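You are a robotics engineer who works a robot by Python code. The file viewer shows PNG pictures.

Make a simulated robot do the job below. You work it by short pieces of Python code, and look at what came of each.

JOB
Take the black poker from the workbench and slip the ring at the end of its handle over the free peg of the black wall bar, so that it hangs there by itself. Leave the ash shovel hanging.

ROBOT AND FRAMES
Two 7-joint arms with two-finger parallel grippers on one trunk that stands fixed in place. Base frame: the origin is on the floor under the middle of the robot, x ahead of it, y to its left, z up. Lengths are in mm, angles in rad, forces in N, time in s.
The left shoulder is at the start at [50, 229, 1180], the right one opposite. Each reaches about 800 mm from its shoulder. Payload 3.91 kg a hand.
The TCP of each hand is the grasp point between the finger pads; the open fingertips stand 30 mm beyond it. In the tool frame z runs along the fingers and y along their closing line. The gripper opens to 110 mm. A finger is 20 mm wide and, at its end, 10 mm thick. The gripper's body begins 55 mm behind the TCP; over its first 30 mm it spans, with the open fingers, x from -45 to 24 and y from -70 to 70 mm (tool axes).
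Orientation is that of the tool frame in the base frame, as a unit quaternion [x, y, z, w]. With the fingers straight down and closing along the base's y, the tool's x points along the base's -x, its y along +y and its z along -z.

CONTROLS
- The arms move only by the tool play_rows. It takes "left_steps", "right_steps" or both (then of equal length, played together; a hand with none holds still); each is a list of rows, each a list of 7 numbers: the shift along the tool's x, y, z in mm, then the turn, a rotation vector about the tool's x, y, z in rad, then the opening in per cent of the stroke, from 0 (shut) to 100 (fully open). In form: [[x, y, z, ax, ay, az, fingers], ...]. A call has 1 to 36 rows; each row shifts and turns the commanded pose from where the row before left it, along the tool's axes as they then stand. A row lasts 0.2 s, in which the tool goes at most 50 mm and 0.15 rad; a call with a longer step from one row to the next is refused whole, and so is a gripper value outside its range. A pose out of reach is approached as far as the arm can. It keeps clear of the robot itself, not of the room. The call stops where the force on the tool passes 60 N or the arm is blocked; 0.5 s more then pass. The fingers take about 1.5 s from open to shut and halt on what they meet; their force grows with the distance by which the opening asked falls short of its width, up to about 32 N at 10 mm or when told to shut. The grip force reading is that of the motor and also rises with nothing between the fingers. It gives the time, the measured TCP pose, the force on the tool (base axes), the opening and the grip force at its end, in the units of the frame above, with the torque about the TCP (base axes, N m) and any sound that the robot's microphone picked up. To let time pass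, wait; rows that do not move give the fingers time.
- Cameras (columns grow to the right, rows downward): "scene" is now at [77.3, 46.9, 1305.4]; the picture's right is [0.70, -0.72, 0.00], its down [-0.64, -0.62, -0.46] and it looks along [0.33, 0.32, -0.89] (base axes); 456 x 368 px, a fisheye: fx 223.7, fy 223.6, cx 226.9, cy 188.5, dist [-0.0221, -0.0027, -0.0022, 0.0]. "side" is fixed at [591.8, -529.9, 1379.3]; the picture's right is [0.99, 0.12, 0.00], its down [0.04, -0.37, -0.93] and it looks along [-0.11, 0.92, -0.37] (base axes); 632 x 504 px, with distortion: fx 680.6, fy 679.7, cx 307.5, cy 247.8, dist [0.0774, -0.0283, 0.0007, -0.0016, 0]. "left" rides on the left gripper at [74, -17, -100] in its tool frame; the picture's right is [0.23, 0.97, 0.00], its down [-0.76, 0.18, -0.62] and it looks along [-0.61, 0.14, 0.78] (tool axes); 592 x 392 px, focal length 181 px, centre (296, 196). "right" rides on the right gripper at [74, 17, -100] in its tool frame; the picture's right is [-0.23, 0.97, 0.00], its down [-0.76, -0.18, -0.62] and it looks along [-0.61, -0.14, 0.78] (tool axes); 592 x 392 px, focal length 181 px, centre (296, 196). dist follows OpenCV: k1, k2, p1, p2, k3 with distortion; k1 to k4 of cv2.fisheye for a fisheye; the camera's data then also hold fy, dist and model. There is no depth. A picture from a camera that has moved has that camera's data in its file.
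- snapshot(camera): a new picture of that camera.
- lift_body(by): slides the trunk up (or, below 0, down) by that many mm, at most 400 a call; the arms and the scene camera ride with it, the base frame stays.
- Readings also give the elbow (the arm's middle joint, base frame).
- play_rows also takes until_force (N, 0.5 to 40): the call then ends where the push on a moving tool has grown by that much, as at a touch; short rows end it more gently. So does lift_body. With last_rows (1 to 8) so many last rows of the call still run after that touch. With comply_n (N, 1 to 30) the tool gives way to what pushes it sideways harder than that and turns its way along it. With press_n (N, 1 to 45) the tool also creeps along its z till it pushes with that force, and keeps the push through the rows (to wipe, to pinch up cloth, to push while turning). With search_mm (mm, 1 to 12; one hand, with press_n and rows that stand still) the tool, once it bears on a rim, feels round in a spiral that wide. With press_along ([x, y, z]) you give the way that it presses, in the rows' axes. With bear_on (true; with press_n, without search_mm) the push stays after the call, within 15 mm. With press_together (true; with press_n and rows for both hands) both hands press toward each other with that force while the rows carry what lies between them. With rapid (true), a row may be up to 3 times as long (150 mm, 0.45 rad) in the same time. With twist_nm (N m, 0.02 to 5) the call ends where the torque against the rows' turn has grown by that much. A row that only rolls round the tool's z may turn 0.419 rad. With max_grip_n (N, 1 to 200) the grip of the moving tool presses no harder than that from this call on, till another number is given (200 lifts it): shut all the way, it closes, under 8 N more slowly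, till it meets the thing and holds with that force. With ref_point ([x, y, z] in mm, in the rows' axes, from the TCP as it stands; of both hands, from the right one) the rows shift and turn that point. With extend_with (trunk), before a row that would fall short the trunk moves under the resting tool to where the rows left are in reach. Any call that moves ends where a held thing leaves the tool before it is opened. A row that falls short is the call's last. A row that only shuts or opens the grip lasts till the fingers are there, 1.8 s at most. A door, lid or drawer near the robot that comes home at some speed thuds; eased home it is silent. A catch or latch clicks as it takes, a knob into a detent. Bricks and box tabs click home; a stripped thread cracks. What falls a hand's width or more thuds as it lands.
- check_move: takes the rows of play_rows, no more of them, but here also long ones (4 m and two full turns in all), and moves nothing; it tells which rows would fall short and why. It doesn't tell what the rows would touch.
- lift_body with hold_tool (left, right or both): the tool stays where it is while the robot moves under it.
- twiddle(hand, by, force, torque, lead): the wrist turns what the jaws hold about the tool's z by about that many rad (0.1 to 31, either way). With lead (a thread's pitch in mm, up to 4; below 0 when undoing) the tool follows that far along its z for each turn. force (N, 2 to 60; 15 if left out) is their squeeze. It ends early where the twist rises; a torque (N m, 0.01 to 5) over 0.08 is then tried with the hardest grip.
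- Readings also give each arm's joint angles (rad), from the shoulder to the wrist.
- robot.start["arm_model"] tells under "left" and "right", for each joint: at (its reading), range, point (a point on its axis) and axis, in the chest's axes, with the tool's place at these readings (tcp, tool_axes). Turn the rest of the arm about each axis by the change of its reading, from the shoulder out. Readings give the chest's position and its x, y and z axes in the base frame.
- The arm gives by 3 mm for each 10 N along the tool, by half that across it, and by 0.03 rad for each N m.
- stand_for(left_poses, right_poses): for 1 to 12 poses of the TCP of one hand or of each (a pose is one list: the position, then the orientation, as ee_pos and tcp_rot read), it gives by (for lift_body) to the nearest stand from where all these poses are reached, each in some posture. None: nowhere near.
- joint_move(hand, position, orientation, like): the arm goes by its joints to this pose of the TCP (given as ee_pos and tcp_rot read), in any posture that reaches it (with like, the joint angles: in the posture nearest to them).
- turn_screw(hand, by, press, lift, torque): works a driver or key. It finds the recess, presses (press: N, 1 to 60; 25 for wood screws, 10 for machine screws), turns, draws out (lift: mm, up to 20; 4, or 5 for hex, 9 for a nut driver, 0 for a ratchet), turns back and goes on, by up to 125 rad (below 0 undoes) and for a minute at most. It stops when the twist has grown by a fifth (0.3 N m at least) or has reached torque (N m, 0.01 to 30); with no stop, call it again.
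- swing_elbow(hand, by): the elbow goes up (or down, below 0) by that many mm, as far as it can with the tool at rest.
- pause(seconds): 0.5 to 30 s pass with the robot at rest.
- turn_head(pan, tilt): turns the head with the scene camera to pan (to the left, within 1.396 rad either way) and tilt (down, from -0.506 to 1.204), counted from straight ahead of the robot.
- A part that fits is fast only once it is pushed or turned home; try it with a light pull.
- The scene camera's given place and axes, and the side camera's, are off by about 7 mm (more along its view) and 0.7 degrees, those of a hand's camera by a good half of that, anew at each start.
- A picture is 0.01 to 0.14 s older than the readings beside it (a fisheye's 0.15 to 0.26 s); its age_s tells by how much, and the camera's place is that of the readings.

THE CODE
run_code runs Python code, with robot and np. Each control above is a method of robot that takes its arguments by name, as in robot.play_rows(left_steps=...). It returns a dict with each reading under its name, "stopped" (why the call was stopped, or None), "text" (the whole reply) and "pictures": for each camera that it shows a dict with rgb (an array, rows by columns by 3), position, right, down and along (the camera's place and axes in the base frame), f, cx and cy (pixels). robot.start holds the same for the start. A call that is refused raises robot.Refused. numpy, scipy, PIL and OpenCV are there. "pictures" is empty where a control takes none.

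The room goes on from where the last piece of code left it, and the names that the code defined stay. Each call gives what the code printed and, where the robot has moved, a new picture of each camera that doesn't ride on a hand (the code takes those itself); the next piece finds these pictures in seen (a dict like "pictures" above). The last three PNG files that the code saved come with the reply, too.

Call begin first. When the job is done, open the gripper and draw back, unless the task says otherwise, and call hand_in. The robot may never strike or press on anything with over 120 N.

Request:
begin()

```text
The code runs in /workdir/runs/start0.
time_s: 0.0
left_ee_pos: [360.4, 319.4, 1130.8]
left_tcp_rot: [-0.001, 1.0, 0.001, 0.0]
left_wrist_force: [-0.3, 0.2, -0.1]
left_torque: [0.0, 0.02, -0.02]
left_grip_width: 110.1
left_grasp_force: 0.1
left_joint angles: [-0.349, 2.053, 0.611, 2.046, 2.068, -1.546, 0.698]
left_elbow: [119.4, 497.8, 1319.5]
right_ee_pos: [352.4, 6.7, 1219.6]
right_tcp_rot: [0.001, 1.0, 0.0, 0.0]
right_wrist_force: [-0.5, -0.2, -1.0]
right_torque: [0.01, -0.01, 0.02]
right_grip_width: 110.0
right_grasp_force: 0.0
right_joint angles: [2.173, 0.243, -1.517, 1.635, -0.97, 1.714, -1.688]
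right_elbow: [300.9, -284.3, 1352.7]
trunk travel left (down, up): [-400.0, 103.0]
chest position: [0.3, 0.2, 1179.4]
chest axes: [[1.0, -0.0002, 0.0], [0.0002, 1.0, 0.0], [0.0, 0.0, 1.0]]
head pan, tilt: [0.773, 1.096]
at 0 s; pictures: scene, side
```

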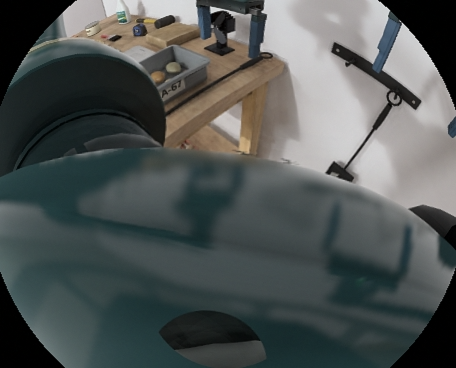

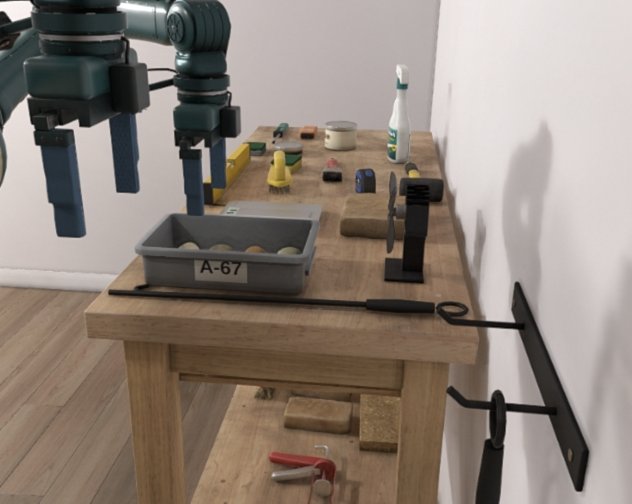

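```python
import numpy as np, cv2
from PIL import Image
print(robot.start.keys())
for k,v in robot.start.items():
    if k not in('pictures','text'): print(k,v)
P={}
for c in ['left','right','side','scene']:
    r=robot.snapshot(camera=c)
    p=r['pictures'][c]; P[c]=p
    print(c,{k:v for k,v in p.items() if k!='rgb'})
def save(p,name,s=2,box=None):
    im=Image.fromarray(np.asarray(p['rgb']).astype(np.uint8))
    if box: im=im.crop(box)
    im=im.resize((int(im.width*s),int(im.height*s)),Image.LANCZOS); im.save(name)
save(P['left'],'l.png');save(P['right'],'r.png');save(P['side'],'s.png')
```

```text
dict_keys(['stopped', 'text', 'time_s', 'left_ee_pos', 'left_tcp_rot', 'left_wrist_force', 'left_torque', 'left_grip_width', 'left_grasp_force', 'left_joint angles', 'left_elbow', 'right_ee_pos', 'right_tcp_rot', 'right_wrist_force', 'right_torque', 'right_grip_width', 'right_grasp_force', 'right_joint angles', 'right_elbow', 'trunk travel left (down, up)', 'chest position', 'chest axes', 'head pan, tilt', 'pictures', 'arm_model'])
stopped None
time_s 0.0
left_ee_pos [360.4, 319.4, 1130.8]
left_tcp_rot [-0.001, 1.0, 0.001, 0.0]
left_wrist_force [-0.3, 0.2, -0.1]
left_torque [0.0, 0.02, -0.02]
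left_grip_width 110.1
left_grasp_force 0.1
left_joint angles [-0.349, 2.053, 0.611, 2.046, 2.068, -1.546, 0.698]
left_elbow [119.4, 497.8, 1319.5]
right_ee_pos [352.4, 6.7, 1219.6]
right_tcp_rot [0.001, 1.0, 0.0, 0.0]
right_wrist_force [-0.5, -0.2, -1.0]
right_torque [0.01, -0.01, 0.02]
right_grip_width 110.0
right_grasp_force 0.0
right_joint angles [2.173, 0.243, -1.517, 1.635, -0.97, 1.714, -1.688]
right_elbow [300.9, -284.3, 1352.7]
trunk travel left (down, up) [-400.0, 103.0]
chest position [0.3, 0.2, 1179.4]
chest axes [[1.0, -0.0002, 0.0], [0.0002, 1.0, 0.0], [0.0, 0.0, 1.0]]
head pan, tilt [0.773, 1.096]
arm_model {'left': {'at': [-0.34994, 2.05268, 0.61139, 2.0457, 2.06804, -1.54671, 0.69866], 'range': [[-1.15192, 2.96706], [-0.40143, 2.56563], [-2.56563, 2.56563], [0.03491, 2.51327], [-2.86234, 2.86234], [-2.00713, 2.00713], [-3.00197, 3.00197]], 'point': [[50.0, 164.6, 0.0], [50.0, 229.0, 0.0], [64.8, 311.4, 40.5], [118.1, 498.4, 138.9], [203.2, 450.1, 146.1], [359.5, 319.2, 141.3], [359.6, 319.2, 86.3]], 'axis': [[0.0, -1.0, 0.0], [0.9394, 0.0, -0.3428], [-0.1589, -0.8862, -0.4353], [0.2904, 0.3795, -0.8785], [-0.7665, 0.6418, 0.0238], [-0.642, -0.7667, -0.0004], [-0.0004, -0.0002, 1.0]], 'slides': [False, False, False, False, False, False, False], 'tcp': [359.6, 319.2, -48.7], 'tool_axes': [[-1.0, -0.0015, -0.0004], [-0.0015, 1.0, 0.0002], [0.0004, 0.0002, -1.0]]}, 'right': {'at': [2.17259, 0.24295, -1.51721, 1.63572, -0.9697, 1.71461, -1.68808], 'range': [[-1.15192, 2.96706], [-0.40143, 2.56563], [-2.56563, 2.56563], [0.03491, 2.51327], [-2.86234, 2.86234], [-2.00713, 2.00713], [-3.00197, 3.00197]], 'point': [[50.0, -164.6, 0.0], [50.0, -229.0, 0.0], [124.4, -251.4, 51.1], [301.4, -284.2, 173.9], [328.7, -193.4, 199.0], [352.2, 7.1, 228.3], [352.2, 7.2, 173.3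]], 'axis': [[0.0, -1.0, 0.0], [0.5661, 0.0, -0.8243], [0.8001, -0.2406, 0.5495], [-0.5759, -0.0519, 0.8159], [0.1154, 0.9828, 0.144], [-0.9932, 0.1167, -0.0005], [0.0006, 0.0007, -1.0]], 'slides': [False, False, False, False, False, False, False], 'tcp': [352.3, 7.2, 38.3], 'tool_axes': [[-1.0, -0.0002, -0.0006], [-0.0002, 1.0, 0.0007], [0.0006, 0.0007, -1.0]]}}
left {'position': array([ 286.3,  301.2, 1231.9]), 'right': array([-0.2278,  0.9737, -0.0011]), 'down': array([0.7617, 0.1789, 0.6228]), 'along': array([ 0.6067,  0.141 , -0.7824]), 'f': 180.7, 'cx': 296.0, 'cy': 196.0, 'age_s': 0.133}
right {'position': array([ 277.7,   24.4, 1318.1]), 'right': array([2.274e-01, 9.738e-01, 8.000e-04]), 'down': array([ 0.7606, -0.1782,  0.6243]), 'along': array([ 0.6081, -0.1413, -0.7812]), 'f': 180.7, 'cx': 296.0, 'cy': 196.0, 'age_s': 0.103}
side {'position': array([ 591.8, -529.9, 1379.3]), 'right': array([0.9934, 0.1151, 0.    ]), 'down': array([ 0.0423, -0.3654, -0.9299]), 'along': array([-0.107 ,  0.9237, -0.3678]), 'f': 680.6, 'cx': 307.5, 'cy': 247.8, 'fy': 679.7, 'dist': array([ 0.0774, -0.0283,  0.0007, -0.0016,  0.    ]), 'model': 'radial', 'age_s': 0.132}
scene {'position': array([  77.3,   46.9, 1305.4]), 'right': array([ 0.6988, -0.7153,  0.    ]), 'down': array([-0.6363, -0.6216, -0.4569]), 'along': array([ 0.3269,  0.3193, -0.8895]), 'f': 223.7, 'cx': 226.9, 'cy': 188.5, 'fy': 223.6, 'dist': array([-0.0221, -0.0027, -0.0022,  0.    ]), 'model': 'fisheye', 'age_s': 0.17}
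at 0 s; pictures: l.png, r.png, s.png
```

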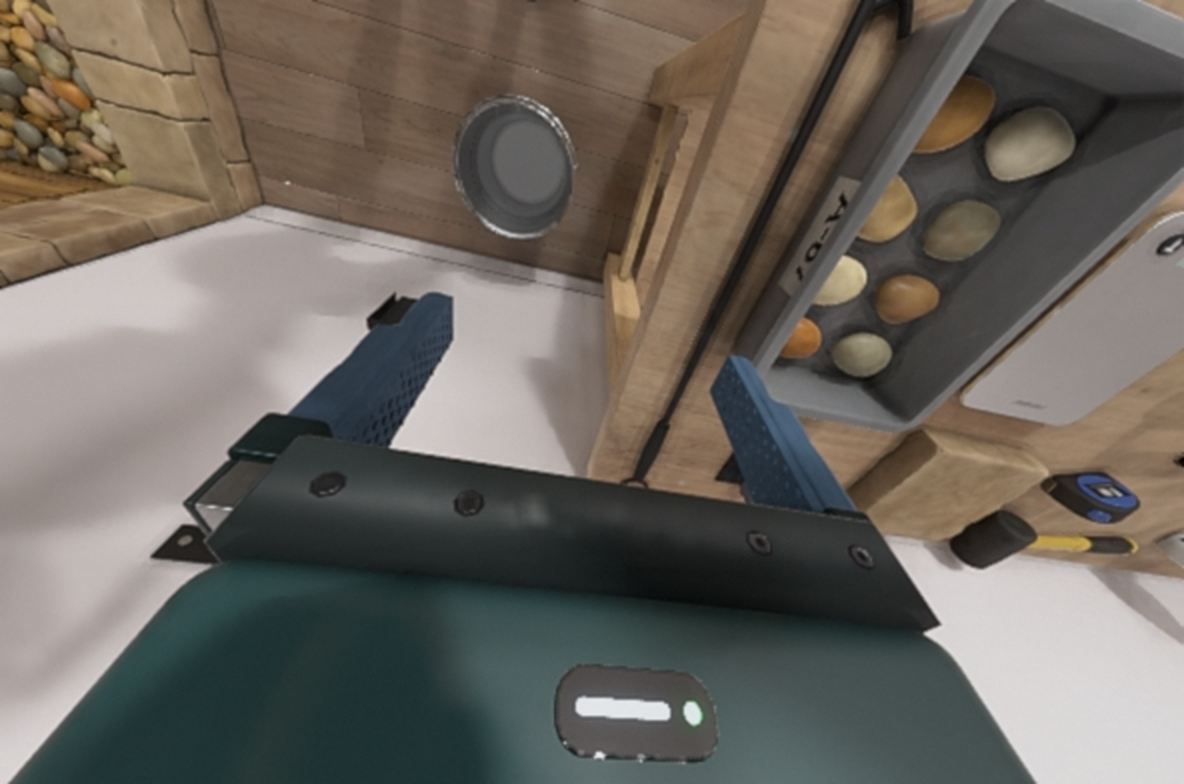

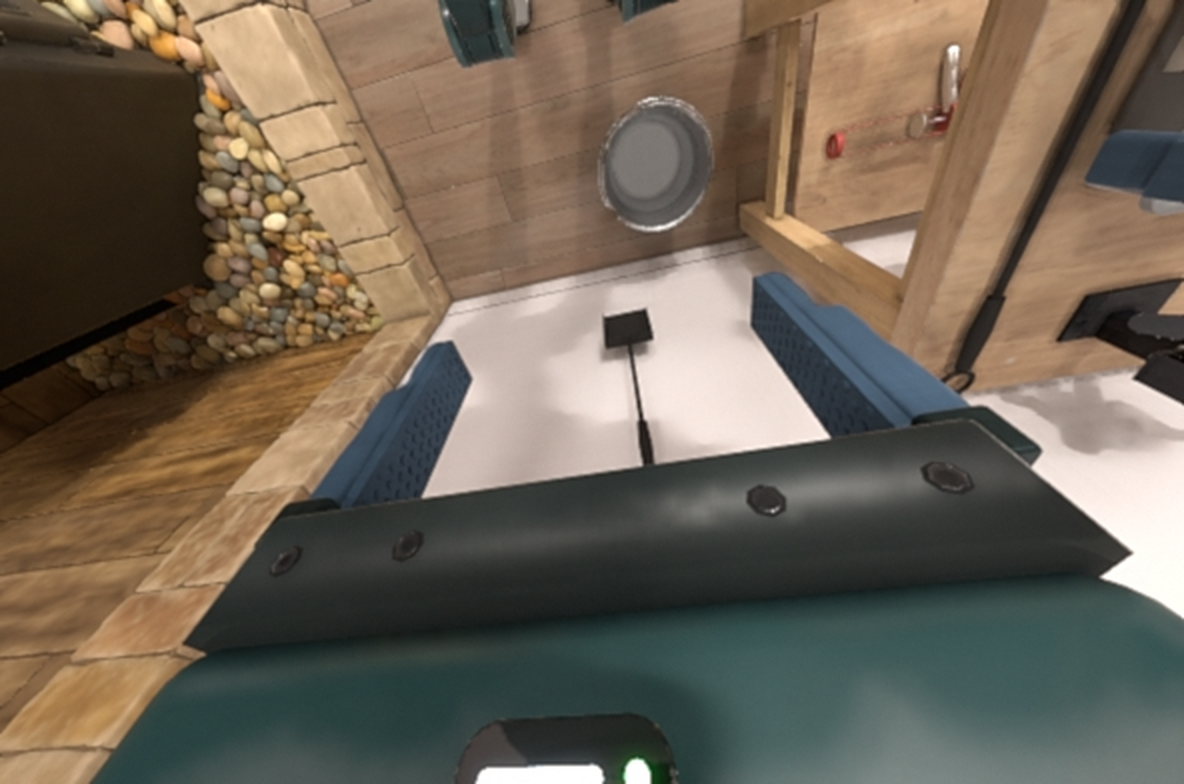

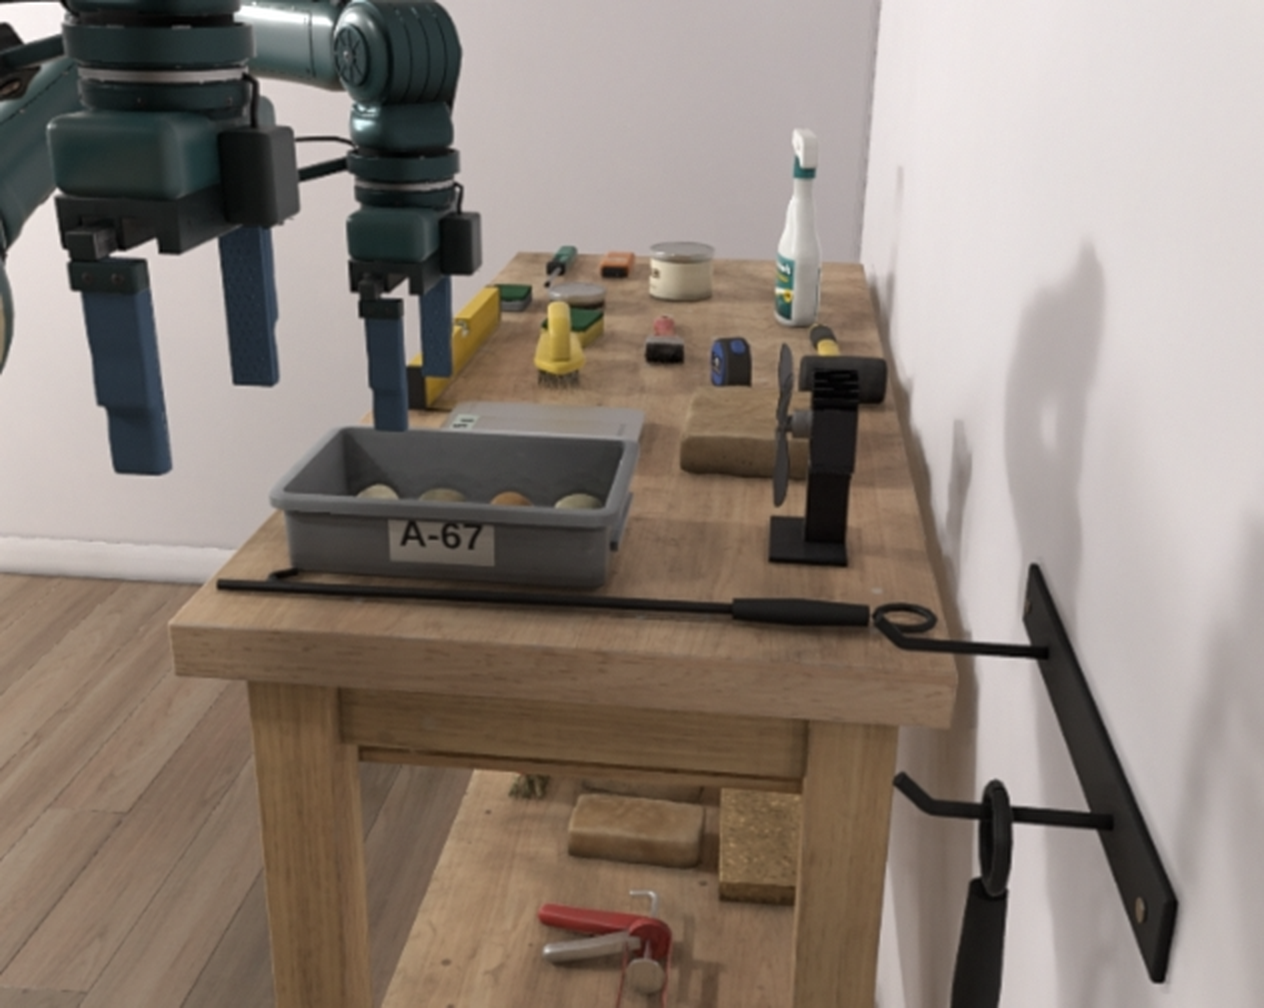

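```python
from scipy.spatial.transform import Rotation as R
def ray(p,u,v):
    K=np.array([[p['f'],0,p['cx']],[0,p.get('fy',p['f']),p['cy']],[0,0,1.]])
    pt=np.array([[[u,v]]],float)
    m=p.get('model')
    if m=='fisheye': x,y=cv2.fisheye.undistortPoints(pt,K,np.array(p['dist'],float))[0,0]
    elif m: x,y=cv2.undistortPoints(pt,K,np.array(p['dist'],float))[0,0]
    else: x,y=(u-p['cx'])/p['f'],(v-p['cy'])/p['f']
    d=x*np.array(p['right'])+y*np.array(p['down'])+np.array(p['along'])
    return np.array(p['position'],float),d/np.linalg.norm(d)
def proj(p,X):
    X=np.atleast_2d(np.array(X,float))-p['position']
    C=X@np.array([p['right'],p['down'],p['along']]).T
    K=np.array([[p['f'],0,p['cx']],[0,p.get('fy',p['f']),p['cy']],[0,0,1.]])
    m=p.get('model')
    if m=='fisheye': return cv2.fisheye.projectPoints(C[None],np.zeros(3),np.zeros(3),K,np.array(p['dist'],float))[0][0]
    if m: return cv2.projectPoints(C,np.zeros(3),np.zeros(3),K,np.array(p['dist'],float))[0][:,0]
    return np.c_[C[:,0]/C[:,2]*p['f']+p['cx'],C[:,1]/C[:,2]*p['f']+p['cy']]
def tri(obs):
    A=np.zeros((3,3));b=np.zeros(3);rs=[]
    for p,u,v in obs:
        o,d=ray(p,u,v);M=np.eye(3)-np.outer(d,d);A+=M;b+=M@o;rs.append((o,M))
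    X=np.linalg.solve(A,b)
    return X.round(1),[round(float(np.linalg.norm(M@(X-o))),1) for o,M in rs]
def hit(p,u,v,ax,val):
    o,d=ray(p,u,v);return (o+d*(val-o[ax])/d[ax]).round(1)
def snap(c):
    return robot.snapshot(camera=c)['pictures'][c]
r=robot.turn_head(pan=0.2,tilt=0.6)
print(r['text'])
S1=snap('scene');save(S1,'sc.png',3)
```

```text
time_s: 1.4
left_ee_pos: [360.3, 319.5, 1130.8]
left_tcp_rot: [-0.001, 1.0, 0.001, 0.0]
left_wrist_force: [0.7, -0.6, -0.1]
left_torque: [-0.02, 0.0, 0.02]
left_grip_width: 110.1
left_grasp_force: 0.1
left_joint angles: [-0.351, 2.053, 0.611, 2.046, 2.068, -1.546, 0.698]
left_elbow: [119.4, 497.8, 1319.5]
right_ee_pos: [352.4, 6.7, 1219.6]
right_tcp_rot: [0.001, 1.0, 0.0, 0.0]
right_wrist_force: [-0.5, -0.9, -0.7]
right_torque: [0.0, -0.02, -0.04]
right_grip_width: 110.0
right_grasp_force: 0.1
right_joint angles: [2.173, 0.243, -1.517, 1.635, -0.97, 1.714, -1.688]
right_elbow: [300.9, -284.3, 1352.7]
trunk travel left (down, up): [-400.0, 103.0]
chest position: [0.3, 0.2, 1179.4]
chest axes: [[1.0, 0.0, 0.0], [0.0, 1.0, 0.0], [0.0, 0.0, 1.0]]
head pan, tilt: [0.199, 0.602]
at 1 s; pictures: scene, side, sc.png
```

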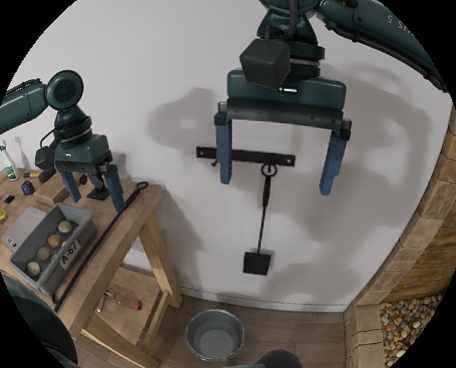

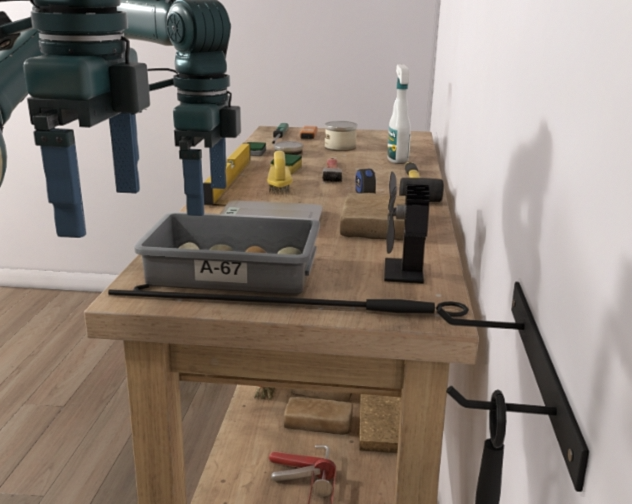

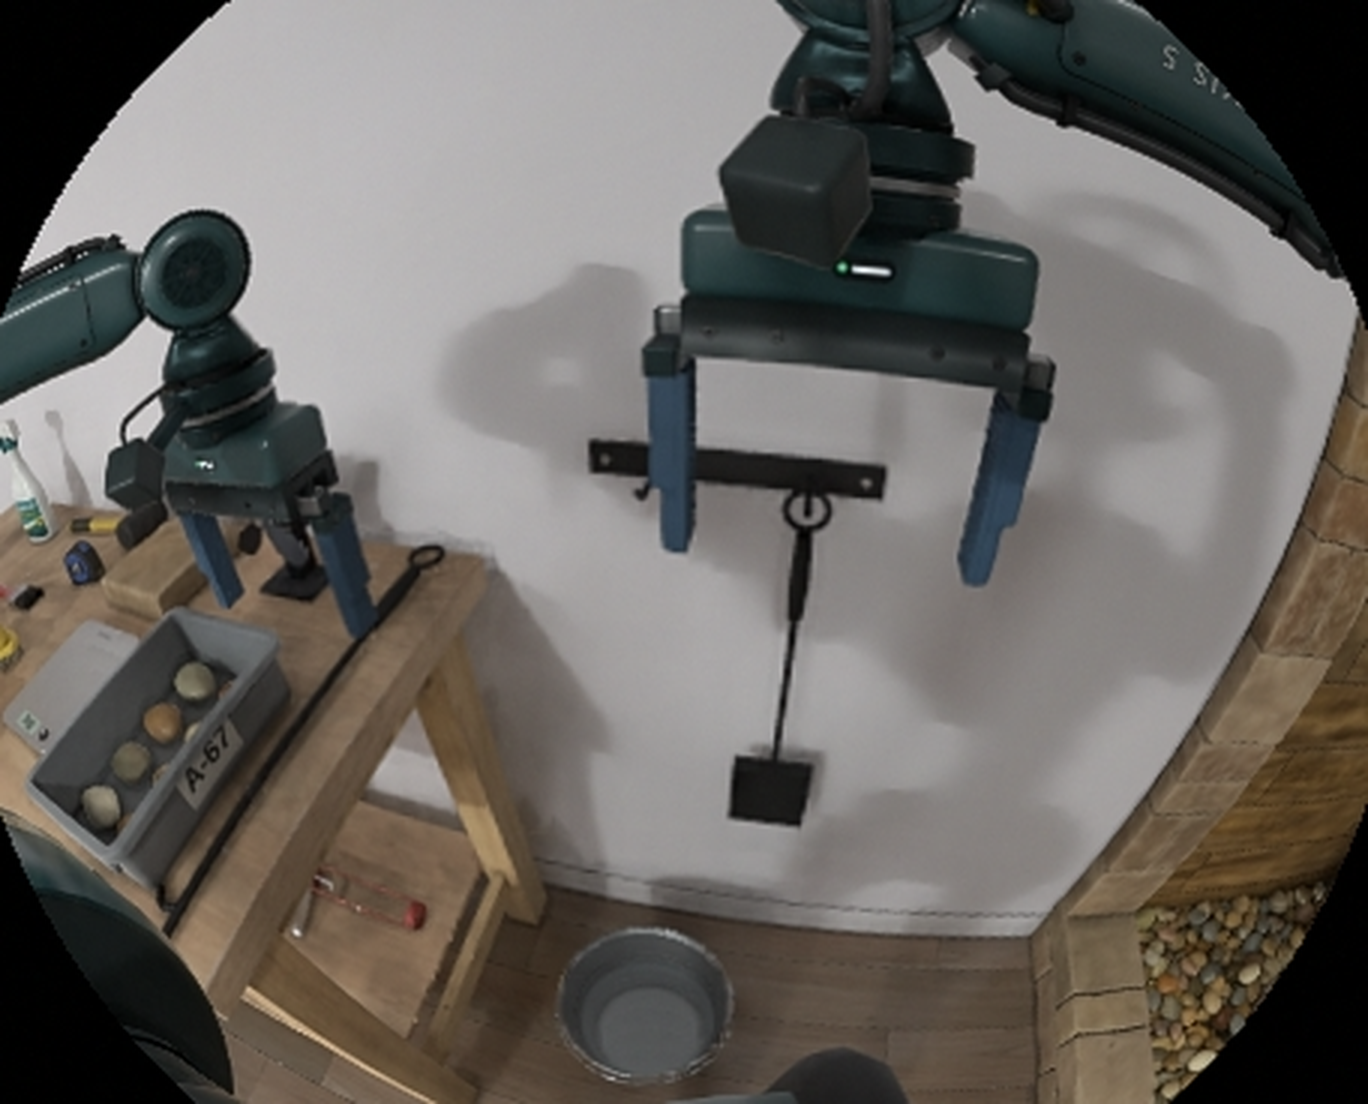

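```python
SD=snap('side')
def crop(p,name,box,s=6,grid=10,pts=None,gam=1.0):
    from PIL import ImageDraw
    a=np.asarray(p['rgb']).astype(np.float32)/255
    a=(a**gam*255).astype(np.uint8)
    im=Image.fromarray(a).crop(box); im=im.resize((im.width*s,im.height*s),Image.BICUBIC)
    d=ImageDraw.Draw(im)
    for x in range((box[0]+grid-1)//grid*grid,box[2],grid):
        X=(x-box[0]+.5)*s; d.line([X,0,X,8],fill=(255,0,0)); d.text((X+2,8),str(x),fill=(255,0,0))
    for y in range((box[1]+grid-1)//grid*grid,box[3],grid):
        Y=(y-box[1]+.5)*s; d.line([0,Y,8,Y],fill=(255,0,0)); d.text((10,Y-5),str(y),fill=(255,0,0))
    if pts is not None:
        for u,v in pts:
            X=(u-box[0]+.5)*s;Y=(v-box[1]+.5)*s; d.ellipse([X-2,Y-2,X+2,Y+2],fill=(0,255,0))
    im.save(name)
crop(SD,'a.png',(350,270,600,504),5,gam=.7)
crop(S1,'b.png',(110,130,310,230),7,gam=.7)
s=lambda u,v:(SD,u,v)
c=lambda u,v:(S1,u/3-.33,v/3-.33)
print('ring',tri([s(452,308.5),c(426,557)]))
print('tip',tri([s(109,291.5),c(168,932)]))
print('free peg tip',tri([s(440,312),c(638,493)]))
print('shovel ring',tri([s(497,418),c(807,510)]))
print('screw R',tri([s(570,454),c(866,484)]))
print('screw L',tri([s(514,304),c(604,459)]))
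print('bench corner',tri([s(477,340),c(490,562)]))
```

```text
ring (array([710.1, 464.3, 897. ]), [6.6, 6.6])
tip (array([158.4, 439.8, 906.6]), [5.6, 5.6])
free peg tip (array([ 663. ,  168.2, 1038.4]), [7.4, 7.4])
shovel ring (array([ 704.7,    7.2, 1015.6]), [7.3, 7.3])
screw R (array([ 751.5,  -52.4, 1028.5]), [7.3, 7.3])
screw L (array([ 754.7,  231.1, 1024.7]), [8.9, 8.9])
bench corner (array([740.7, 389.6, 881.6]), [4.3, 4.3])
at 1 s; pictures: a.png, b.png
```

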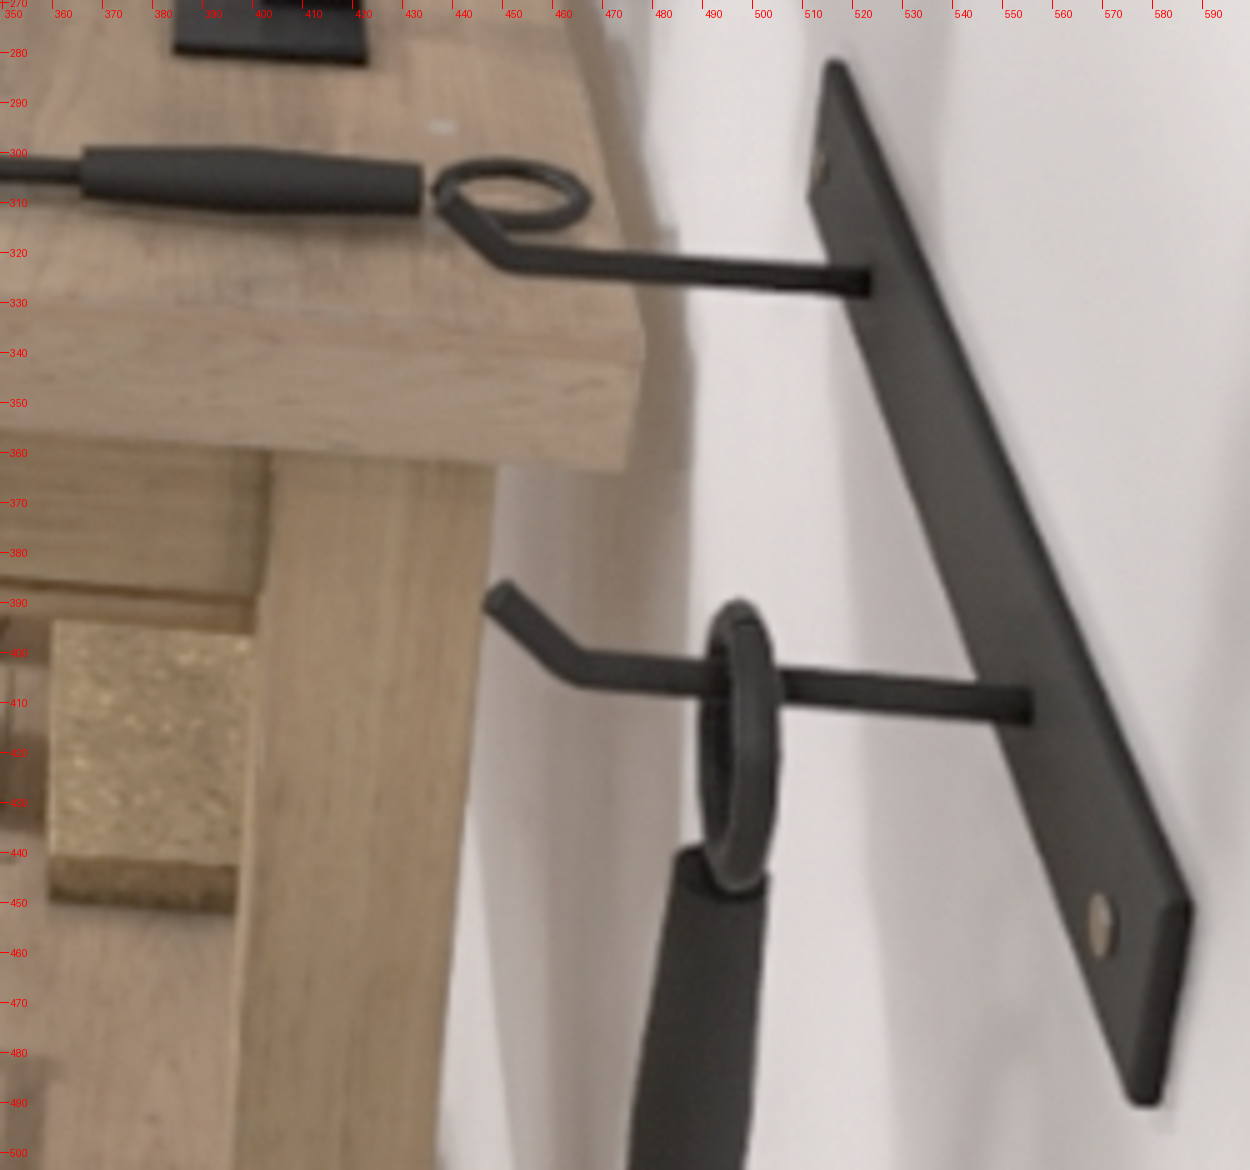

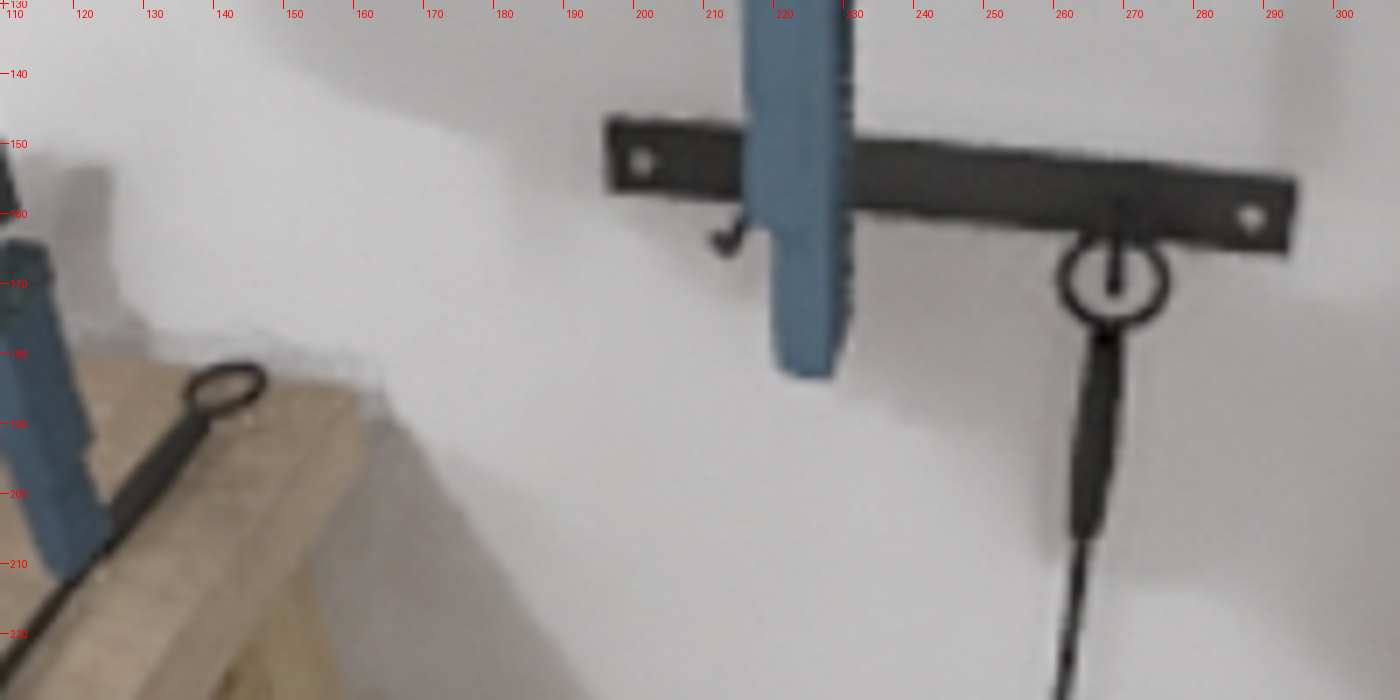

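```python
ST=dict(r)
GR={'left':100,'right':100}
def upd(r):
    global ST
    for k,v in r.items():
        if k not in('pictures',): ST[k]=v
    return r
def pose(h): return np.array(ST[h+'_ee_pos'],float),R.from_quat(ST[h+'_tcp_rot'])
def mkrows(p0,R0,way,g,step=25,ast=0.08):
    rows=[]
    for p1,R1 in way:
        p1=np.array(p1,float)
        rv=(R0.inv()*R1).as_rotvec()
        n=int(max(1,np.ceil(np.linalg.norm(p1-p0)/step),np.ceil(np.linalg.norm(rv)/ast)))
        Rc=R0
        for i in range(n):
            d=Rc.inv().apply((p1-p0)/n)
            rows.append([*map(float,d),*map(float,rv/n),g]); Rc=Rc*R.from_rotvec(rv/n)
        p0,R0=p1,R1
    return rows
def show(h):
    print(h,'pos',ST[h+'_ee_pos'],'q',ST[h+'_tcp_rot'],'F',ST[h+'_wrist_force'],'T',ST[h+'_torque'],'w',ST[h+'_grip_width'],ST[h+'_grasp_force'],'elbow',ST[h+'_elbow'],'j',ST[h+'_joint angles'],'stop',ST['stopped'])
def go(h,p1,R1=None,g=None,step=25,ast=0.08,way=None,**kw):
    p0,R0=pose(h)
    if g is not None: GR[h]=g
    rows=mkrows(p0,R0,way or [(p1,R1 if R1 is not None else R0)],GR[h],step,ast)
    for i in range(0,len(rows),36):
        r=upd(robot.play_rows(**{h+'_steps':rows[i:i+36]},**kw))
        if r['stopped']: print(r['text']);break
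    show(h);return r
def chk(h,way,p0=None,R0=None):
    p,Rr=pose(h)
    rows=mkrows(p,Rr,way,GR[h],60,0.2)
    print(len(rows),robot.check_move(**{h+'_steps':rows[:36]})['text'])
DOWN=R.from_quat([0,1,0,0])
def pitch(a): return R.from_rotvec([0,-a,0])*DOWN   # a>0: fingers swing toward +x
print('fan base fl',hit(SD,384.5,279,2,893),'fr',hit(SD,423,282,2,893))
print('bin bottom',hit(SD,146,283,2,893),hit(SD,302,293,2,893))
print('handle',hit(SD,366,304,2,903),hit(SD,434,307.5,2,903))
chk('left',[([520,400,1130],DOWN)])
go('left',[520,400,1130],DOWN)
L1=snap('left');save(L1,'l.png')
```

```text
fan base fl [600.4 560.1 893. ] fr [666.2 555.2 893. ]
bin bottom [194.9 497.  893. ] [464.8 487.2 893. ]
handle [572.3 437.9 903. ] [677.6 438.2 903. ]
3 every row is in reach
left pos [519.2, 397.4, 1128.3] q [0.0, 1.0, 0.0, -0.001] F [-0.6, 0.6, 0.6] T [0.01, 0.01, 0.02] w 110.1 0.0 elbow [222.7, 437.3, 1330.1] j [-0.791, 2.353, 0.679, 1.253, 2.15, -1.501, 0.199] stop None
at 3 s; pictures: scene, side, l.png
```

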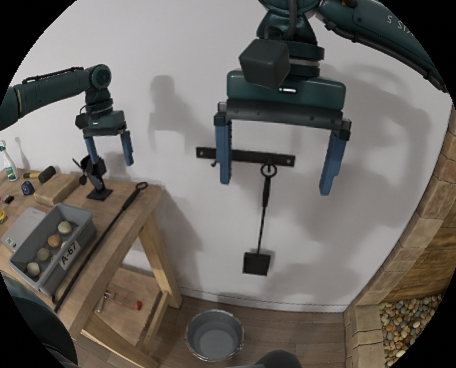

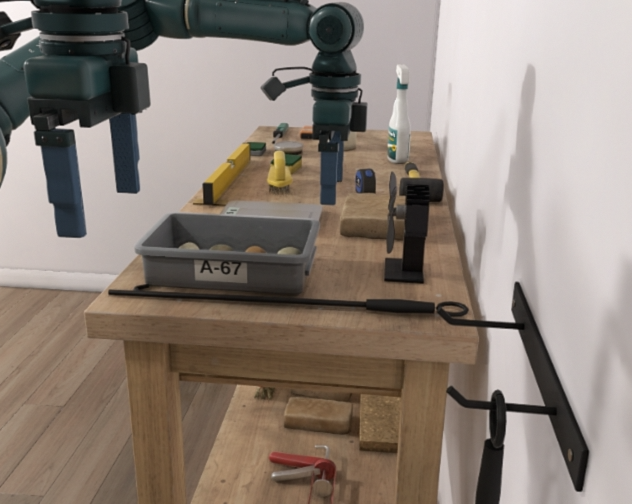

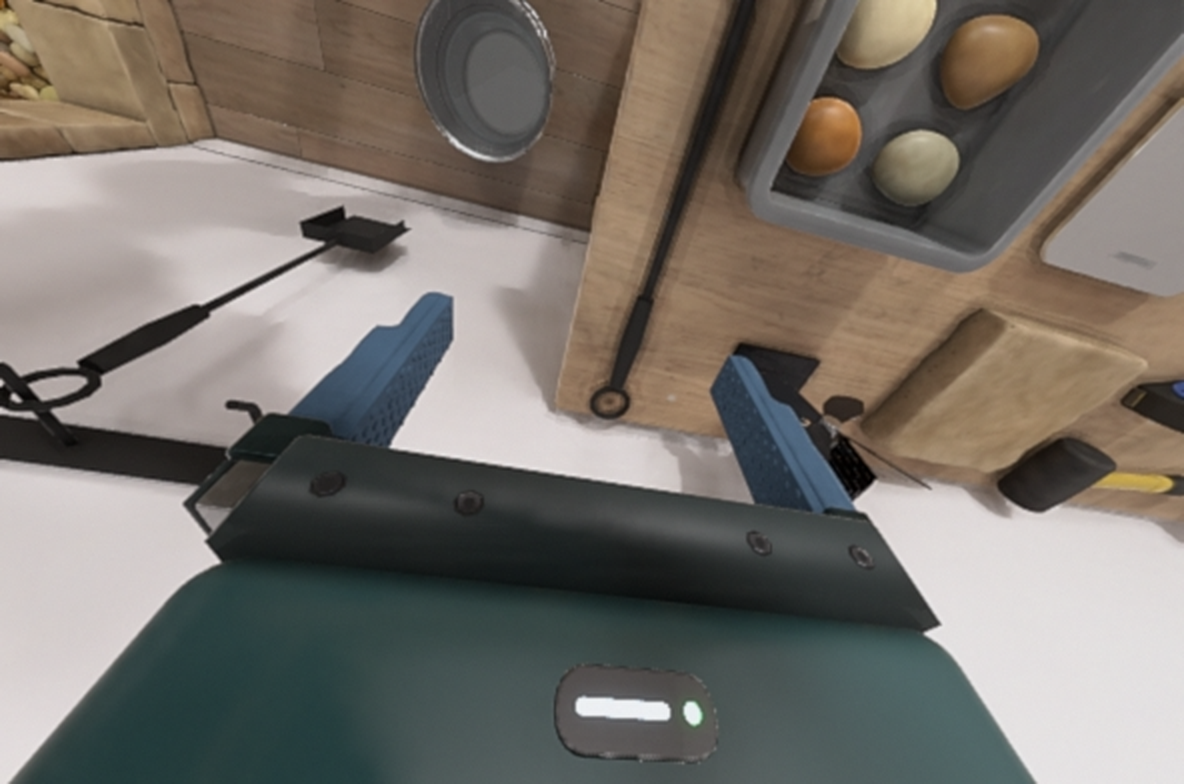

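```python
go('left',[540,330,1040],DOWN)
L2=snap('left');save(L2,'l2.png')
go('left',[540,445,1020],DOWN)
L3=snap('left');save(L3,'l3.png')
print(L1['position'],L2['position'],L3['position'])
```

```text
left pos [540.3, 330.6, 1042.2] q [-0.001, 1.0, 0.001, 0.0] F [0.5, -0.3, -1.3] T [-0.02, -0.03, 0.0] w 110.1 0.0 elbow [262.0, 415.6, 1309.0] j [-0.963, 2.452, 0.691, 1.34, 2.145, -1.276, 0.358] stop None
left pos [539.4, 446.7, 1019.2] q [0.0, 1.0, 0.0, 0.0] F [0.0, -0.1, 0.1] T [0.03, 0.0, -0.03] w 110.1 0.1 elbow [246.7, 450.7, 1276.7] j [-1.04, 2.316, 0.661, 1.127, 2.122, -1.307, 0.063] stop None
[ 447.   379.5 1228.2] [ 467.4  313.7 1142.2] [ 466.2  430.5 1120.6]
at 6 s; pictures: scene, side, l2.png, l3.png
```

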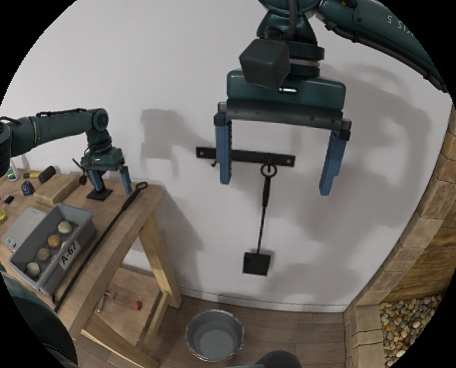

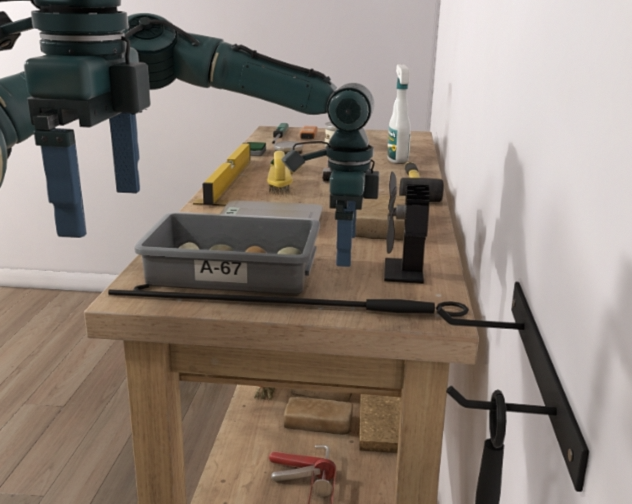

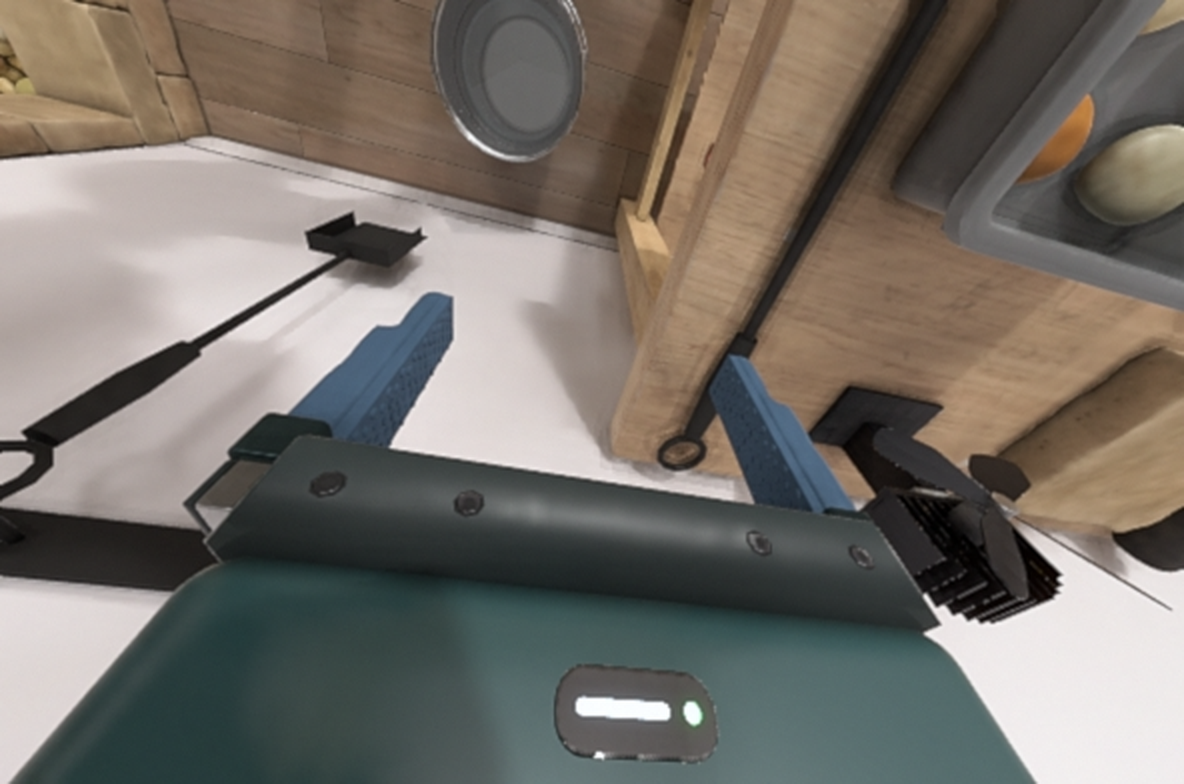

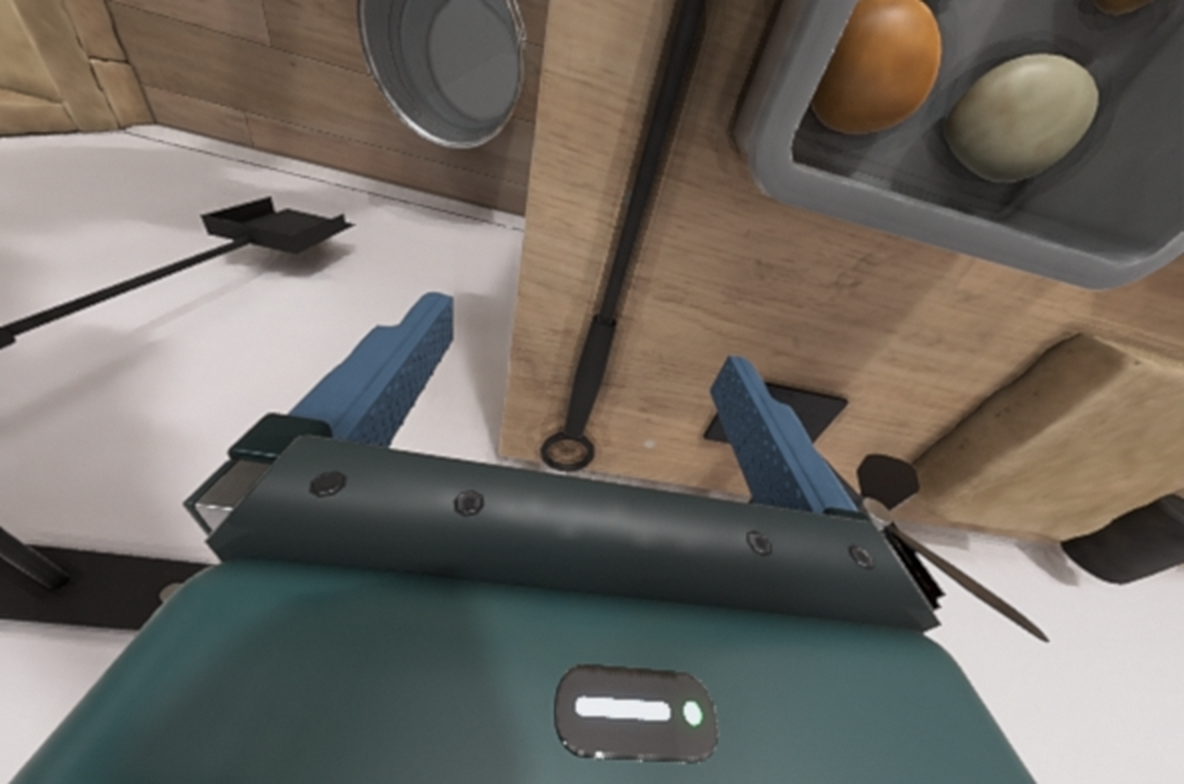

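```python
h=lambda p,u,v:(p,u/2-.25,v/2-.25)
print('ring',tri([h(L1,609.5,402),h(L2,681,452),h(L3,567,450)]))
print('handle start',tri([h(L1,646,298),h(L2,746,338),h(L3,604,320)]))
print('bench corner',tri([h(L1,556,408),h(L2,612,455),h(L3,501,456)]))
print('bin rim corner',tri([h(L1,756,212),h(L2,955,240),h(L3,768,195)]))
print('fan base corner',tri([h(L1,819,360),h(L2,943,406),h(L3,848,400)]))
print('peg tip',tri([h(L1,228,404),(S1,211.5,163.5),s(438,309.5)]))
print('peg tip',tri([h(L1,228,404),s(438,309.5)]))
print('rod',[hit(L3,u/2,v/2,2,900) for u,v in[(690,0),(650,165),(606,315)]])
print('rod',[hit(L2,u/2,v/2,2,900) for u,v in[(937,0),(840,170),(748,335)]])
print('rod',[hit(L1,u/2,v/2,2,900) for u,v in[(744,0),(690,165),(647,295)]])
print('tip',tri([h(P['right'],1137,0),s(109,291.5)]))
crop(L3,'a.png',(240,120,380,250),8,gam=.7)
crop(seen['side'],'b.png',(280,150,480,340),6,gam=.7)
```

```text
ring (array([714.4, 463.4, 893.7]), [1.0, 0.6, 0.8])
handle start (array([579. , 464.1, 893. ]), [0.4, 0.7, 0.7])
bench corner (array([753.7, 402.9, 877.3]), [0.5, 0.7, 0.9])
bin rim corner (array([478.1, 507. , 949. ]), [1.9, 0.4, 1.9])
fan base corner (array([603.5, 674.3, 892.7]), [1.8, 0.3, 1.9])
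peg tip (array([ 661. ,  170.9, 1039.6]), [1.3, 8.2, 7.2])
peg tip (array([ 660.3,  169. , 1035.2]), [2.8, 2.8])
rod [array([423.7, 462.2, 900. ]), array([483.5, 465. , 900. ]), array([571.2, 464.1, 900. ])]
rod [array([394.7, 459.7, 900. ]), array([463.6, 459.6, 900. ]), array([574.1, 461. , 900. ])]
rod [array([375.6, 459.7, 900. ]), array([465.1, 461.2, 900. ]), array([573.5, 462.5, 900. ])]
tip (array([ 272.7,  262.7, 1032.8]), [48.8, 48.8])
at 6 s; pictures: a.png, b.png
```

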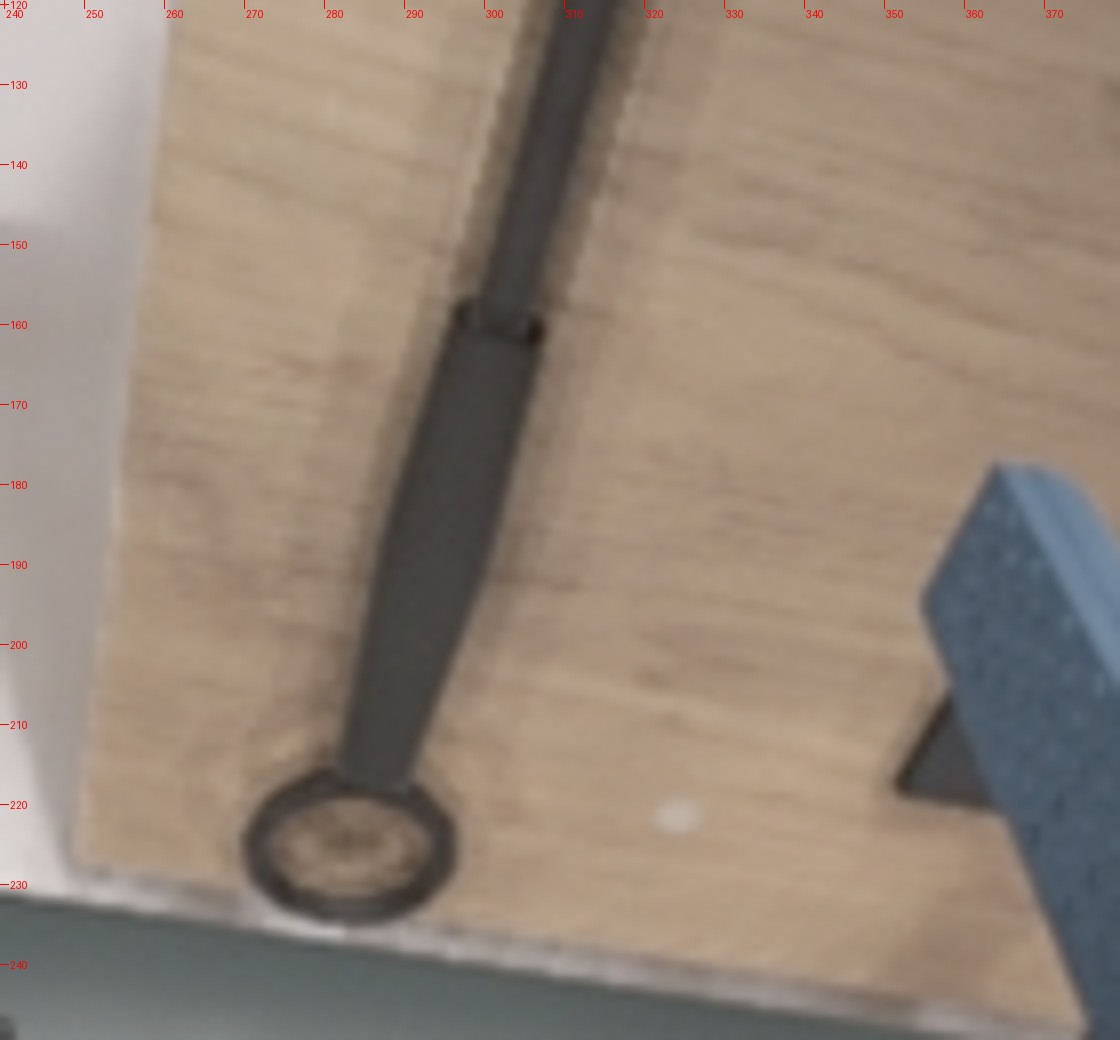

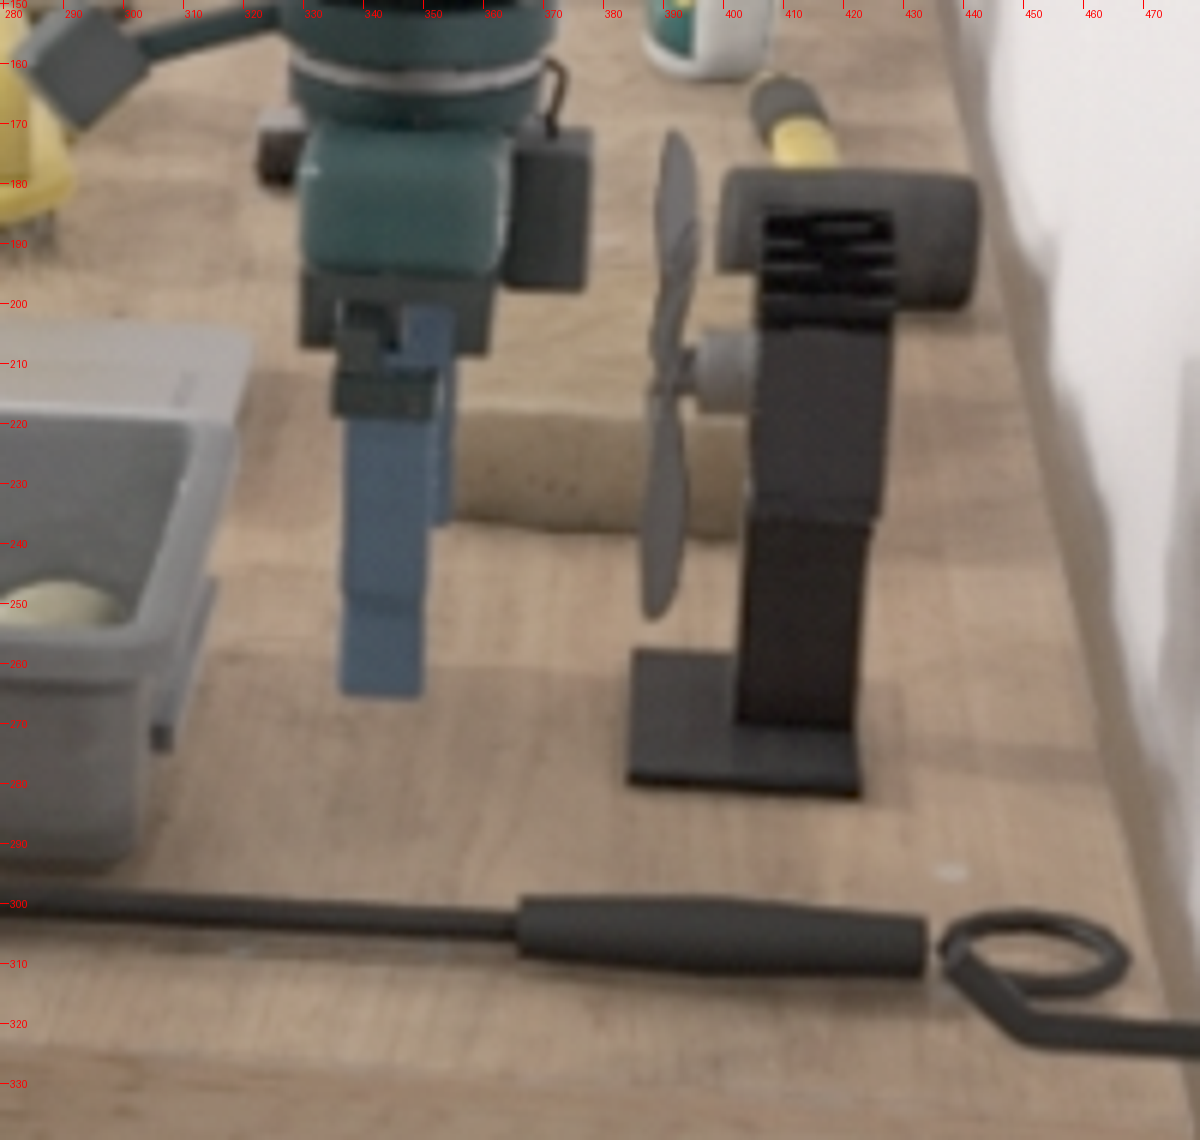

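```python
go('left',[530,463.5,960],DOWN,g=40,step=12)
upd(robot.pause(seconds=0.6));show('left')
L4=snap('left');save(L4,'l.png')
print('rod',[hit(L4,u/2,v/2,2,892) for u,v in[(690,0)]])
```

```text
left pos [531.3, 462.4, 958.8] q [0.0, 1.0, 0.001, 0.0] F [0.0, 0.5, 0.0] T [0.0, 0.04, 0.0] w 44.6 0.0 elbow [248.1, 457.7, 1250.8] j [-1.148, 2.279, 0.649, 1.134, 2.103, -1.187, 0.038] stop None
left pos [531.2, 462.3, 959.0] q [0.0, 1.0, 0.001, 0.0] F [-0.2, -0.3, -0.6] T [0.03, 0.0, 0.01] w 44.6 0.1 elbow [247.4, 457.7, 1255.7] j [-1.147, 2.279, 0.648, 1.136, 2.103, -1.187, 0.038] stop None
rod [array([424.8, 468.6, 892. ])]
at 8 s; pictures: scene, side, l.png
```

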